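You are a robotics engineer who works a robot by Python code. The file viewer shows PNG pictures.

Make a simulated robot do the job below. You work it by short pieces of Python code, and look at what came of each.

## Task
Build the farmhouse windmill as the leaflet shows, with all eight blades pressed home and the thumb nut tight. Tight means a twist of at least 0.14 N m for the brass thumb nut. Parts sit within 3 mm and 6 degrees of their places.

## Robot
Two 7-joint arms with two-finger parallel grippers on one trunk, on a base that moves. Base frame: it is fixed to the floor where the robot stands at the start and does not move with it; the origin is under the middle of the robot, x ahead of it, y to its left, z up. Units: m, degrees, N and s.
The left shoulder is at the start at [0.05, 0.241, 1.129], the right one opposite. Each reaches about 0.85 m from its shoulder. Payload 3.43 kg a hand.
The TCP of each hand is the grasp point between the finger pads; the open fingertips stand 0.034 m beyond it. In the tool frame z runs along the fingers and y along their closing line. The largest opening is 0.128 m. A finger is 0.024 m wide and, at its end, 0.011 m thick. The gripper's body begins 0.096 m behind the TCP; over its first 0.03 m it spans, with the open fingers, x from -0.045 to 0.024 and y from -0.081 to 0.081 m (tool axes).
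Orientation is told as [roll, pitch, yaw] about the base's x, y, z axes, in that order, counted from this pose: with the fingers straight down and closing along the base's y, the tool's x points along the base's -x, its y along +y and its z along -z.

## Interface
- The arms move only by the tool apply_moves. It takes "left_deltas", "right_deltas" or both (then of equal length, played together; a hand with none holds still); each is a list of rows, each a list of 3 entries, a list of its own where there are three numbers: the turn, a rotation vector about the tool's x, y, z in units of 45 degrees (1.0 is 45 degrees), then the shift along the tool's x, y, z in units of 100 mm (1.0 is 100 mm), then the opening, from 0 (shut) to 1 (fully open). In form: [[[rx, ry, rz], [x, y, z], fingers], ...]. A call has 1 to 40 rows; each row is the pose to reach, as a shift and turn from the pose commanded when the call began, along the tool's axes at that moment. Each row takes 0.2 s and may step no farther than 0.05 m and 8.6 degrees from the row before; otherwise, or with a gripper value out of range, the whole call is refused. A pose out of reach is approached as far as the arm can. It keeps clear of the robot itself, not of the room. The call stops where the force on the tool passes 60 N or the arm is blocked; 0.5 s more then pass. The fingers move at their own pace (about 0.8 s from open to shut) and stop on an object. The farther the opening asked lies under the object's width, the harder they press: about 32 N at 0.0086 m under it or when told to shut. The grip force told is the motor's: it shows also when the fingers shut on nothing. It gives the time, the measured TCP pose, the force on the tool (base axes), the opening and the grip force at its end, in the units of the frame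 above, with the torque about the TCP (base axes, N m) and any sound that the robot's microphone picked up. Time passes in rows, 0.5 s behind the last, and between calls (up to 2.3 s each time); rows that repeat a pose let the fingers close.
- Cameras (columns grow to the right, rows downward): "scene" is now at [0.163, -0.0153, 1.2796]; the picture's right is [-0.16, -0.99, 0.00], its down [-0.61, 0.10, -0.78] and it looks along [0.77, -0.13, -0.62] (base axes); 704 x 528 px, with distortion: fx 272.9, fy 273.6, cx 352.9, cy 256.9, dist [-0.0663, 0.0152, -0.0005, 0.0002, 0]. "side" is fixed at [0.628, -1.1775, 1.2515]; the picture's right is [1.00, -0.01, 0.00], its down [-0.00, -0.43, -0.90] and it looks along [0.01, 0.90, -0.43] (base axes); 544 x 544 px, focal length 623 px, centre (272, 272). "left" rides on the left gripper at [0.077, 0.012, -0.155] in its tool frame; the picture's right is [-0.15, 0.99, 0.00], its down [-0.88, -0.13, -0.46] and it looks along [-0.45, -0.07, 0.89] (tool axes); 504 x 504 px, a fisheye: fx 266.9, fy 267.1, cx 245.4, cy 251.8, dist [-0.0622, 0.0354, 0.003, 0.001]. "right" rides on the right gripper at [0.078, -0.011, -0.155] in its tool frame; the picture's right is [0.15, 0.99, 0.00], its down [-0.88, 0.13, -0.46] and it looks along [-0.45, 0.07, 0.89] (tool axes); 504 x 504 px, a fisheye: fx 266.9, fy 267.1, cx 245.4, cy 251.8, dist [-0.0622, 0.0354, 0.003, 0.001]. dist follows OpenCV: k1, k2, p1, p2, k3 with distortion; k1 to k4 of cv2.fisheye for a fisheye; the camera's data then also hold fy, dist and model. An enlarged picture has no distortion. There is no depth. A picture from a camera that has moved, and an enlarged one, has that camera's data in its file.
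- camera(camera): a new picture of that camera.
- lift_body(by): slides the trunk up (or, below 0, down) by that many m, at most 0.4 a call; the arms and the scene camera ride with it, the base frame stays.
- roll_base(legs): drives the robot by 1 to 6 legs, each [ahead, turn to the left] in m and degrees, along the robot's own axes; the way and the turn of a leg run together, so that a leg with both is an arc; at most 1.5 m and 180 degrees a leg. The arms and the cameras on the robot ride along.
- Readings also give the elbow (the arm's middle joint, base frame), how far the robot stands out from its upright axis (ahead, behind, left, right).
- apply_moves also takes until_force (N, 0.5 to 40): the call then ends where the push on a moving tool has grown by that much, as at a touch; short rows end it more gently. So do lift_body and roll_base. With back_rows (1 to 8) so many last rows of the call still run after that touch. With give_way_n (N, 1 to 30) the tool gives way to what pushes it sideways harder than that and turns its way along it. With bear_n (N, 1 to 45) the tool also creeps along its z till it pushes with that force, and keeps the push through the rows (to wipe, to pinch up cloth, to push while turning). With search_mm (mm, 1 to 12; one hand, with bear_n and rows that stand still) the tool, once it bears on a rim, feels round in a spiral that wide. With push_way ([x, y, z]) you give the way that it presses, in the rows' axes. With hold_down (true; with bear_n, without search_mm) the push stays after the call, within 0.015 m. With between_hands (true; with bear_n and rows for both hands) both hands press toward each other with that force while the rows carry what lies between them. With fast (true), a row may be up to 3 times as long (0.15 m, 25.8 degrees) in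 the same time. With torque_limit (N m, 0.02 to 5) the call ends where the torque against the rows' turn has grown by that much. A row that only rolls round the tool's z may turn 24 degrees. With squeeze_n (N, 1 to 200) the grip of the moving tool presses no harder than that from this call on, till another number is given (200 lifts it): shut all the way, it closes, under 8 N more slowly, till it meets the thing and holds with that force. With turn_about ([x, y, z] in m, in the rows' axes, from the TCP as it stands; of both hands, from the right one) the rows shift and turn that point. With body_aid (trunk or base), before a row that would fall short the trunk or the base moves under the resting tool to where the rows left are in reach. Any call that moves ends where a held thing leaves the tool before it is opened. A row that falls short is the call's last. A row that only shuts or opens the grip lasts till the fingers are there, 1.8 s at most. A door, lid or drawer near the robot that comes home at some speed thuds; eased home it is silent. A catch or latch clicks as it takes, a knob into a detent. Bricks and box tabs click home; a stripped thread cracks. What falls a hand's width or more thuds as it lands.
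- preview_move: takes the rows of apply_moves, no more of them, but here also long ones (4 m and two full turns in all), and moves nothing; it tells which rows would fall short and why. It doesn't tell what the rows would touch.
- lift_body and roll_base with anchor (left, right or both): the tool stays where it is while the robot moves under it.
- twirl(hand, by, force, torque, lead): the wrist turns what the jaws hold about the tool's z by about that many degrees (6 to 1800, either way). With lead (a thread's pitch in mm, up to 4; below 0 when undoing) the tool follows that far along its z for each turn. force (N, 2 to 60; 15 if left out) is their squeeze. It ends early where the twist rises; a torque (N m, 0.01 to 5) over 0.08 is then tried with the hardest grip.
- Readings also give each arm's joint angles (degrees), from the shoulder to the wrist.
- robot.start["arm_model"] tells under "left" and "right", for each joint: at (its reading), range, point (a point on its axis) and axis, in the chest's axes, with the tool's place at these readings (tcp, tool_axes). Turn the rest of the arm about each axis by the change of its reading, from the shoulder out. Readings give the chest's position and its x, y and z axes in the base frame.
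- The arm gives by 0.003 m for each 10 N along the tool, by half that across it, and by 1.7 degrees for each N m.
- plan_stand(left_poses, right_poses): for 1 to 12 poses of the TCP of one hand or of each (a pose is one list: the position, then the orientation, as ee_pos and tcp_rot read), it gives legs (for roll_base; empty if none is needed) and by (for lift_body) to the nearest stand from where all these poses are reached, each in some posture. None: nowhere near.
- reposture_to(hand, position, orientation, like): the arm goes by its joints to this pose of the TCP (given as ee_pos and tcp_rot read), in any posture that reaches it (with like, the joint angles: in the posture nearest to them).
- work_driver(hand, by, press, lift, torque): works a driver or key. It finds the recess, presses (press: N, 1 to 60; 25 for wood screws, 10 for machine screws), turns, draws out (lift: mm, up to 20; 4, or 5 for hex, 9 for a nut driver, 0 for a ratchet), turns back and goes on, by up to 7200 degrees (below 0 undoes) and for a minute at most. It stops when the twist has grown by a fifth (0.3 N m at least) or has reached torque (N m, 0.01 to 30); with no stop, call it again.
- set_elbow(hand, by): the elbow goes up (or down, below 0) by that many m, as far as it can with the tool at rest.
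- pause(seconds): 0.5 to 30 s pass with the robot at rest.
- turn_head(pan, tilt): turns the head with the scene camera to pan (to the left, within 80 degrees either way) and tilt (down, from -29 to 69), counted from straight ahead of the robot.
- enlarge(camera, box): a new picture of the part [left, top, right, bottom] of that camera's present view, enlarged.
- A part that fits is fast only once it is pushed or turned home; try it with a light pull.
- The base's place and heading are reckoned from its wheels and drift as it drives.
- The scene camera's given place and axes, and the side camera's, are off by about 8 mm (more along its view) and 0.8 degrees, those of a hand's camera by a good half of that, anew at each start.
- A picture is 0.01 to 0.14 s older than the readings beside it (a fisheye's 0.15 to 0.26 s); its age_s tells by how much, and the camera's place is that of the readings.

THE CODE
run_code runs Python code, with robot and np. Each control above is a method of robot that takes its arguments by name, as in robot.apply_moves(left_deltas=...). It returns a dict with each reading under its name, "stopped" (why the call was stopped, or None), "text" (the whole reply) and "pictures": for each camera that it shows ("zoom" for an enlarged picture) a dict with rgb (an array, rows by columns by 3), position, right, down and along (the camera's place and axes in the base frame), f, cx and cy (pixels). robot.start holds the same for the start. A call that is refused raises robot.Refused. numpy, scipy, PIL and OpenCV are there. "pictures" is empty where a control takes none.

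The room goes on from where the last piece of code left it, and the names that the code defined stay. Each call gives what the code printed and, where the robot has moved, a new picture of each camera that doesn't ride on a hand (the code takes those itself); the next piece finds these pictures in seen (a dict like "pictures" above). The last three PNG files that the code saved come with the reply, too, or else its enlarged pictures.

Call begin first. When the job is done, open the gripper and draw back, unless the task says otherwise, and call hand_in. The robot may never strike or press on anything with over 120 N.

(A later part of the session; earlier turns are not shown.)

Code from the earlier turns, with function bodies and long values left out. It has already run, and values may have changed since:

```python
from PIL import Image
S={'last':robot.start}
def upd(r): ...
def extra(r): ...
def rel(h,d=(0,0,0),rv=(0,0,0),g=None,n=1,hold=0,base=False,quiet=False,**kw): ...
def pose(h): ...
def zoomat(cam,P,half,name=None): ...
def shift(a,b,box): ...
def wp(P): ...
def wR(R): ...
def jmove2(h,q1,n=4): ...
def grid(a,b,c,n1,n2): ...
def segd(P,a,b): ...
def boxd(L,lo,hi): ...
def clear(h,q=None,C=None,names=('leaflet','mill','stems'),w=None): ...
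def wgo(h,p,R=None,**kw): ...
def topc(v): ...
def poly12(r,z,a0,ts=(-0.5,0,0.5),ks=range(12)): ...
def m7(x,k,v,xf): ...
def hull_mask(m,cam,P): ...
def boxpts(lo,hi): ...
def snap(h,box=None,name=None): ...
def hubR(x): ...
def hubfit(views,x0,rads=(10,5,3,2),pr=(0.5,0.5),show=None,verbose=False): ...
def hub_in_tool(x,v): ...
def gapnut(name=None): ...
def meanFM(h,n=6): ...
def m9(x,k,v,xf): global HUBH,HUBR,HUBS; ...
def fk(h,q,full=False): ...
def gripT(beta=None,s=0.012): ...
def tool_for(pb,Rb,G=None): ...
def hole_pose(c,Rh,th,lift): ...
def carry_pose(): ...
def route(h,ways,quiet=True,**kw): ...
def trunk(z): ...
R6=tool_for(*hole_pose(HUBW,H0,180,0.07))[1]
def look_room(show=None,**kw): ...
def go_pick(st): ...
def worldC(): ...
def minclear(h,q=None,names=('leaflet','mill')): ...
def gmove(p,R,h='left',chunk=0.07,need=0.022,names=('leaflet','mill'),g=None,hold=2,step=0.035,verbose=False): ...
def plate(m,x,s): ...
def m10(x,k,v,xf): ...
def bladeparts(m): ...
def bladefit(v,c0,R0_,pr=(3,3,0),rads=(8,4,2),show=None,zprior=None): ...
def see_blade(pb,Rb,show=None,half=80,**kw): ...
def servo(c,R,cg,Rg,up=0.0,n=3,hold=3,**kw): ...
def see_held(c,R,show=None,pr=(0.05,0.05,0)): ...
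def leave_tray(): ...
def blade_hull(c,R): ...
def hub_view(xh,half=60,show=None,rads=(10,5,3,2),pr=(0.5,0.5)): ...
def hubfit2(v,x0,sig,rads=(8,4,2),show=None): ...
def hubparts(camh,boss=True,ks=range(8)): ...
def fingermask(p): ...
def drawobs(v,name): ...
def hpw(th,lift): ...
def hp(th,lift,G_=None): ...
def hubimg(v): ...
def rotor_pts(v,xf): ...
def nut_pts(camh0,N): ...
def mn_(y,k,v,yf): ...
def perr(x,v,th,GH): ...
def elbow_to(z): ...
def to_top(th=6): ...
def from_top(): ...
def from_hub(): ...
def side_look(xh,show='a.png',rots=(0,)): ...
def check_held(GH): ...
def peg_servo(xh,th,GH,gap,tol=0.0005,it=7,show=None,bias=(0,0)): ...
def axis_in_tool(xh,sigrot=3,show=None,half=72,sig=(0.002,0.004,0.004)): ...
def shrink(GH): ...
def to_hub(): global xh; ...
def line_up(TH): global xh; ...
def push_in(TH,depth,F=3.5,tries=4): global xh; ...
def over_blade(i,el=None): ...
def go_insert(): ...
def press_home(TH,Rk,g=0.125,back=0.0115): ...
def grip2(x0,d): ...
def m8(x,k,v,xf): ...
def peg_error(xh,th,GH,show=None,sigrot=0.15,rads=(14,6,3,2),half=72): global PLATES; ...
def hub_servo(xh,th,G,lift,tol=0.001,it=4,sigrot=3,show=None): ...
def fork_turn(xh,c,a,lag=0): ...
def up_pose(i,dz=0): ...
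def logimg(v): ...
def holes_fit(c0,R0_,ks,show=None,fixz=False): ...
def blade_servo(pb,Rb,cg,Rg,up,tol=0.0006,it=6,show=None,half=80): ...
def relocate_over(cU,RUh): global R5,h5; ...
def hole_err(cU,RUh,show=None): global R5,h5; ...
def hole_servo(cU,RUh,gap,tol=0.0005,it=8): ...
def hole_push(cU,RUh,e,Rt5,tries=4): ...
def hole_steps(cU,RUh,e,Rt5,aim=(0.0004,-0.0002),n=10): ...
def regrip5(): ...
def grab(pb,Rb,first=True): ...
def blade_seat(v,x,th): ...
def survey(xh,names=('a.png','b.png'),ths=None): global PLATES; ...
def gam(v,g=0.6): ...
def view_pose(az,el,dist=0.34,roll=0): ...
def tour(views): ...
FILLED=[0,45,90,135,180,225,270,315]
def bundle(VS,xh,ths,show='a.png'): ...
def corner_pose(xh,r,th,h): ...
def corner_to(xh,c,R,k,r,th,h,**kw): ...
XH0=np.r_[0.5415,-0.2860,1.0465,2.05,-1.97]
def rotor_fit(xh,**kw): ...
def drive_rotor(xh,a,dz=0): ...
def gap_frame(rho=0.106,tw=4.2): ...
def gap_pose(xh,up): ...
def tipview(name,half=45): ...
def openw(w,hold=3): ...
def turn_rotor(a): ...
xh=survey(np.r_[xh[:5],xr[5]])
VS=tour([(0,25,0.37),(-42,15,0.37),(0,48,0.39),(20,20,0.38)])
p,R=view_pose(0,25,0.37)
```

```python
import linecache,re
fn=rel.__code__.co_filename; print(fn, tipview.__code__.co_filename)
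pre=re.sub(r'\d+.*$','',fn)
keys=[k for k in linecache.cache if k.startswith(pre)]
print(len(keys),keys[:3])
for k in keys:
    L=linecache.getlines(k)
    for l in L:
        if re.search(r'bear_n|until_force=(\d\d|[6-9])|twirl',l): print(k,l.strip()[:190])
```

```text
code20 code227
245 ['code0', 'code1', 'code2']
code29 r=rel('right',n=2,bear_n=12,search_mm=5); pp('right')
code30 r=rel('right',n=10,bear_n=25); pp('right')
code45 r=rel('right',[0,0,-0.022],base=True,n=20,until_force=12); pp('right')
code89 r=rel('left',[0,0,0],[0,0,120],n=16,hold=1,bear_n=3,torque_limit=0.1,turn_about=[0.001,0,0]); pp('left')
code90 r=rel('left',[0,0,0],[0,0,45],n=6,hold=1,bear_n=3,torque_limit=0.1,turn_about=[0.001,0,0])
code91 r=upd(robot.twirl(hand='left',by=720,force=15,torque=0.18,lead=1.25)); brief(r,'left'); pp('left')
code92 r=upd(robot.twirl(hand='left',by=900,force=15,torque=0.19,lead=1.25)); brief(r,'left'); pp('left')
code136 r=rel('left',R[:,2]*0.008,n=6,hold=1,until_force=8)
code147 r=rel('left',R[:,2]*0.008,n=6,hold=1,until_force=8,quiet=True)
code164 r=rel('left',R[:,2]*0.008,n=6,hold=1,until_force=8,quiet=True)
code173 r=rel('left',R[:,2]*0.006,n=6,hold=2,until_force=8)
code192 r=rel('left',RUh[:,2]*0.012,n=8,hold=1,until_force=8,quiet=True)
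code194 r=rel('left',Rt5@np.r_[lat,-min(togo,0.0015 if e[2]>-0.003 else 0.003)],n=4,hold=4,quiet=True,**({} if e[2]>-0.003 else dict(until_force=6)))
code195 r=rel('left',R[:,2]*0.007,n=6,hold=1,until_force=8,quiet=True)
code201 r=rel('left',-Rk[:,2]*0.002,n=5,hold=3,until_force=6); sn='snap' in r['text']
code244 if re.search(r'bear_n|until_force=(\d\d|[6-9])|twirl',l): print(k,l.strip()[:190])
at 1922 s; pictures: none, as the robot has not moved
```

```python
z0=zoomat('side',XH0[:3]+np.array([0.07,0.0,0.0]),135)
r=rel('right',g=1.0,hold=5)
r=upd(robot.pause(seconds=10)); print(extra(r), r['left_gripper_width'], r['right_gripper_width'], r['right_force'])
z1=zoomat('side',XH0[:3]+np.array([0.07,0.0,0.0]),135)
for box in [(100,90,190,300),(380,180,535,310),(200,250,330,340)]:
    print(shift(z0,z1,box))
v=snap('scene',[300,150,520,315],'b.png')
s0=robot.start['pictures']['side']['rgb']; s1=snap('side')['rgb']
Image.fromarray(np.concatenate([s0,s1],1).astype(np.uint8)).save('a.png')
```

```text
right t 1924.6 pos [-0.2886, -0.5689, 0.5377] rot [-6.7, 1.5, -11.3] F [-0.4, -0.4, -0.6] M [0.01, 0.03, 0.03] w 0.1275 gf 0.1 q [-47, 10, -1, 104, -1, -58, 1] stop None
[] 0.1276 0.1275 [0.0, -0.2, 0.2]
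(array([9.1552734e-05, 8.5449219e-04], dtype=float32), 0.9990858435630798)
(array([0.00164795, 0.00738525], dtype=float32), 0.9992360472679138)
(array([ 0.00054932, -0.0025177 ], dtype=float32), 0.9993487596511841)
at 1935 s; pictures: scene, side, b.png, a.png
```

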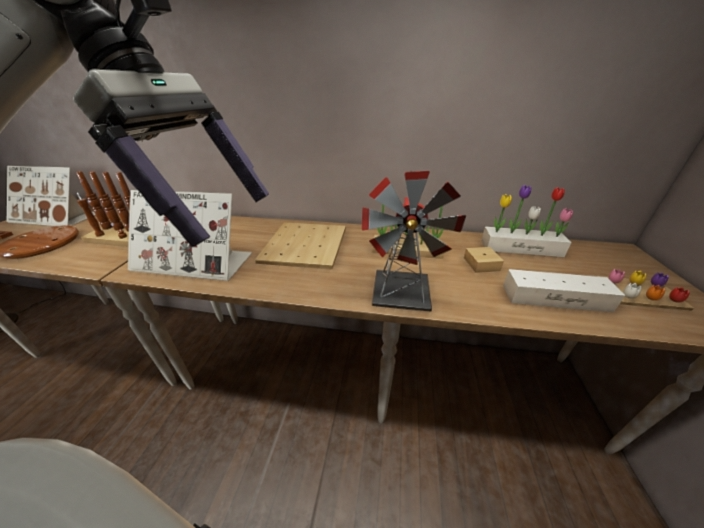

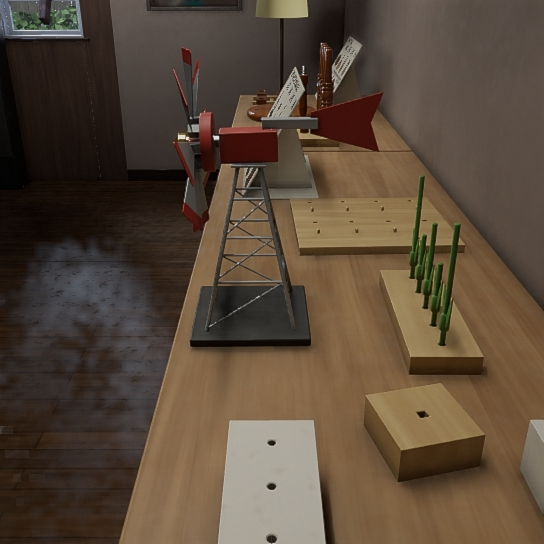

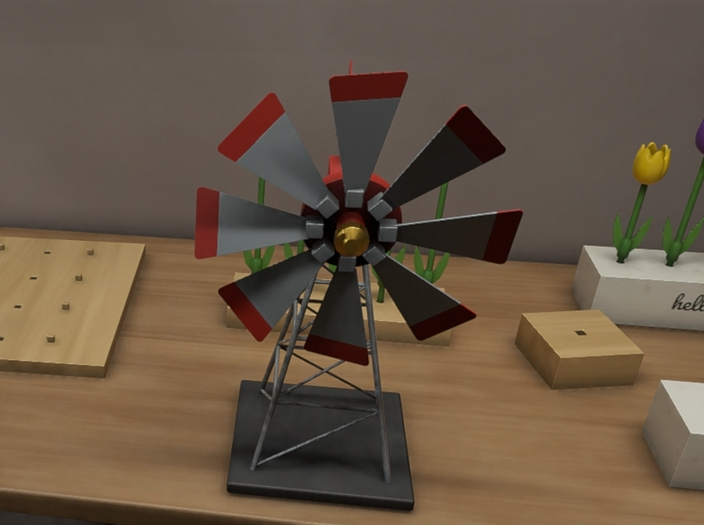

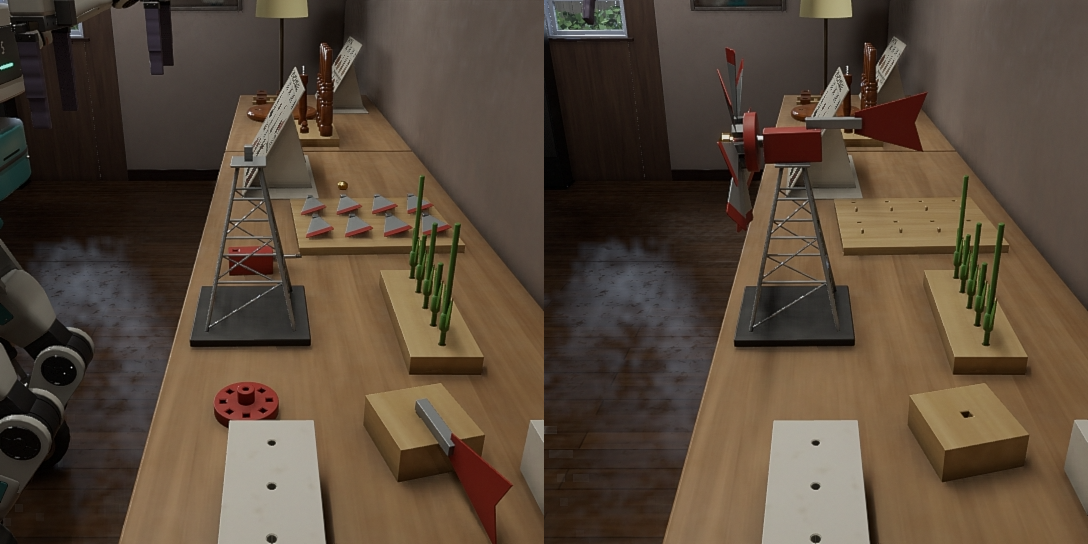

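Request:
hand_in()

```text
Handed in.
```

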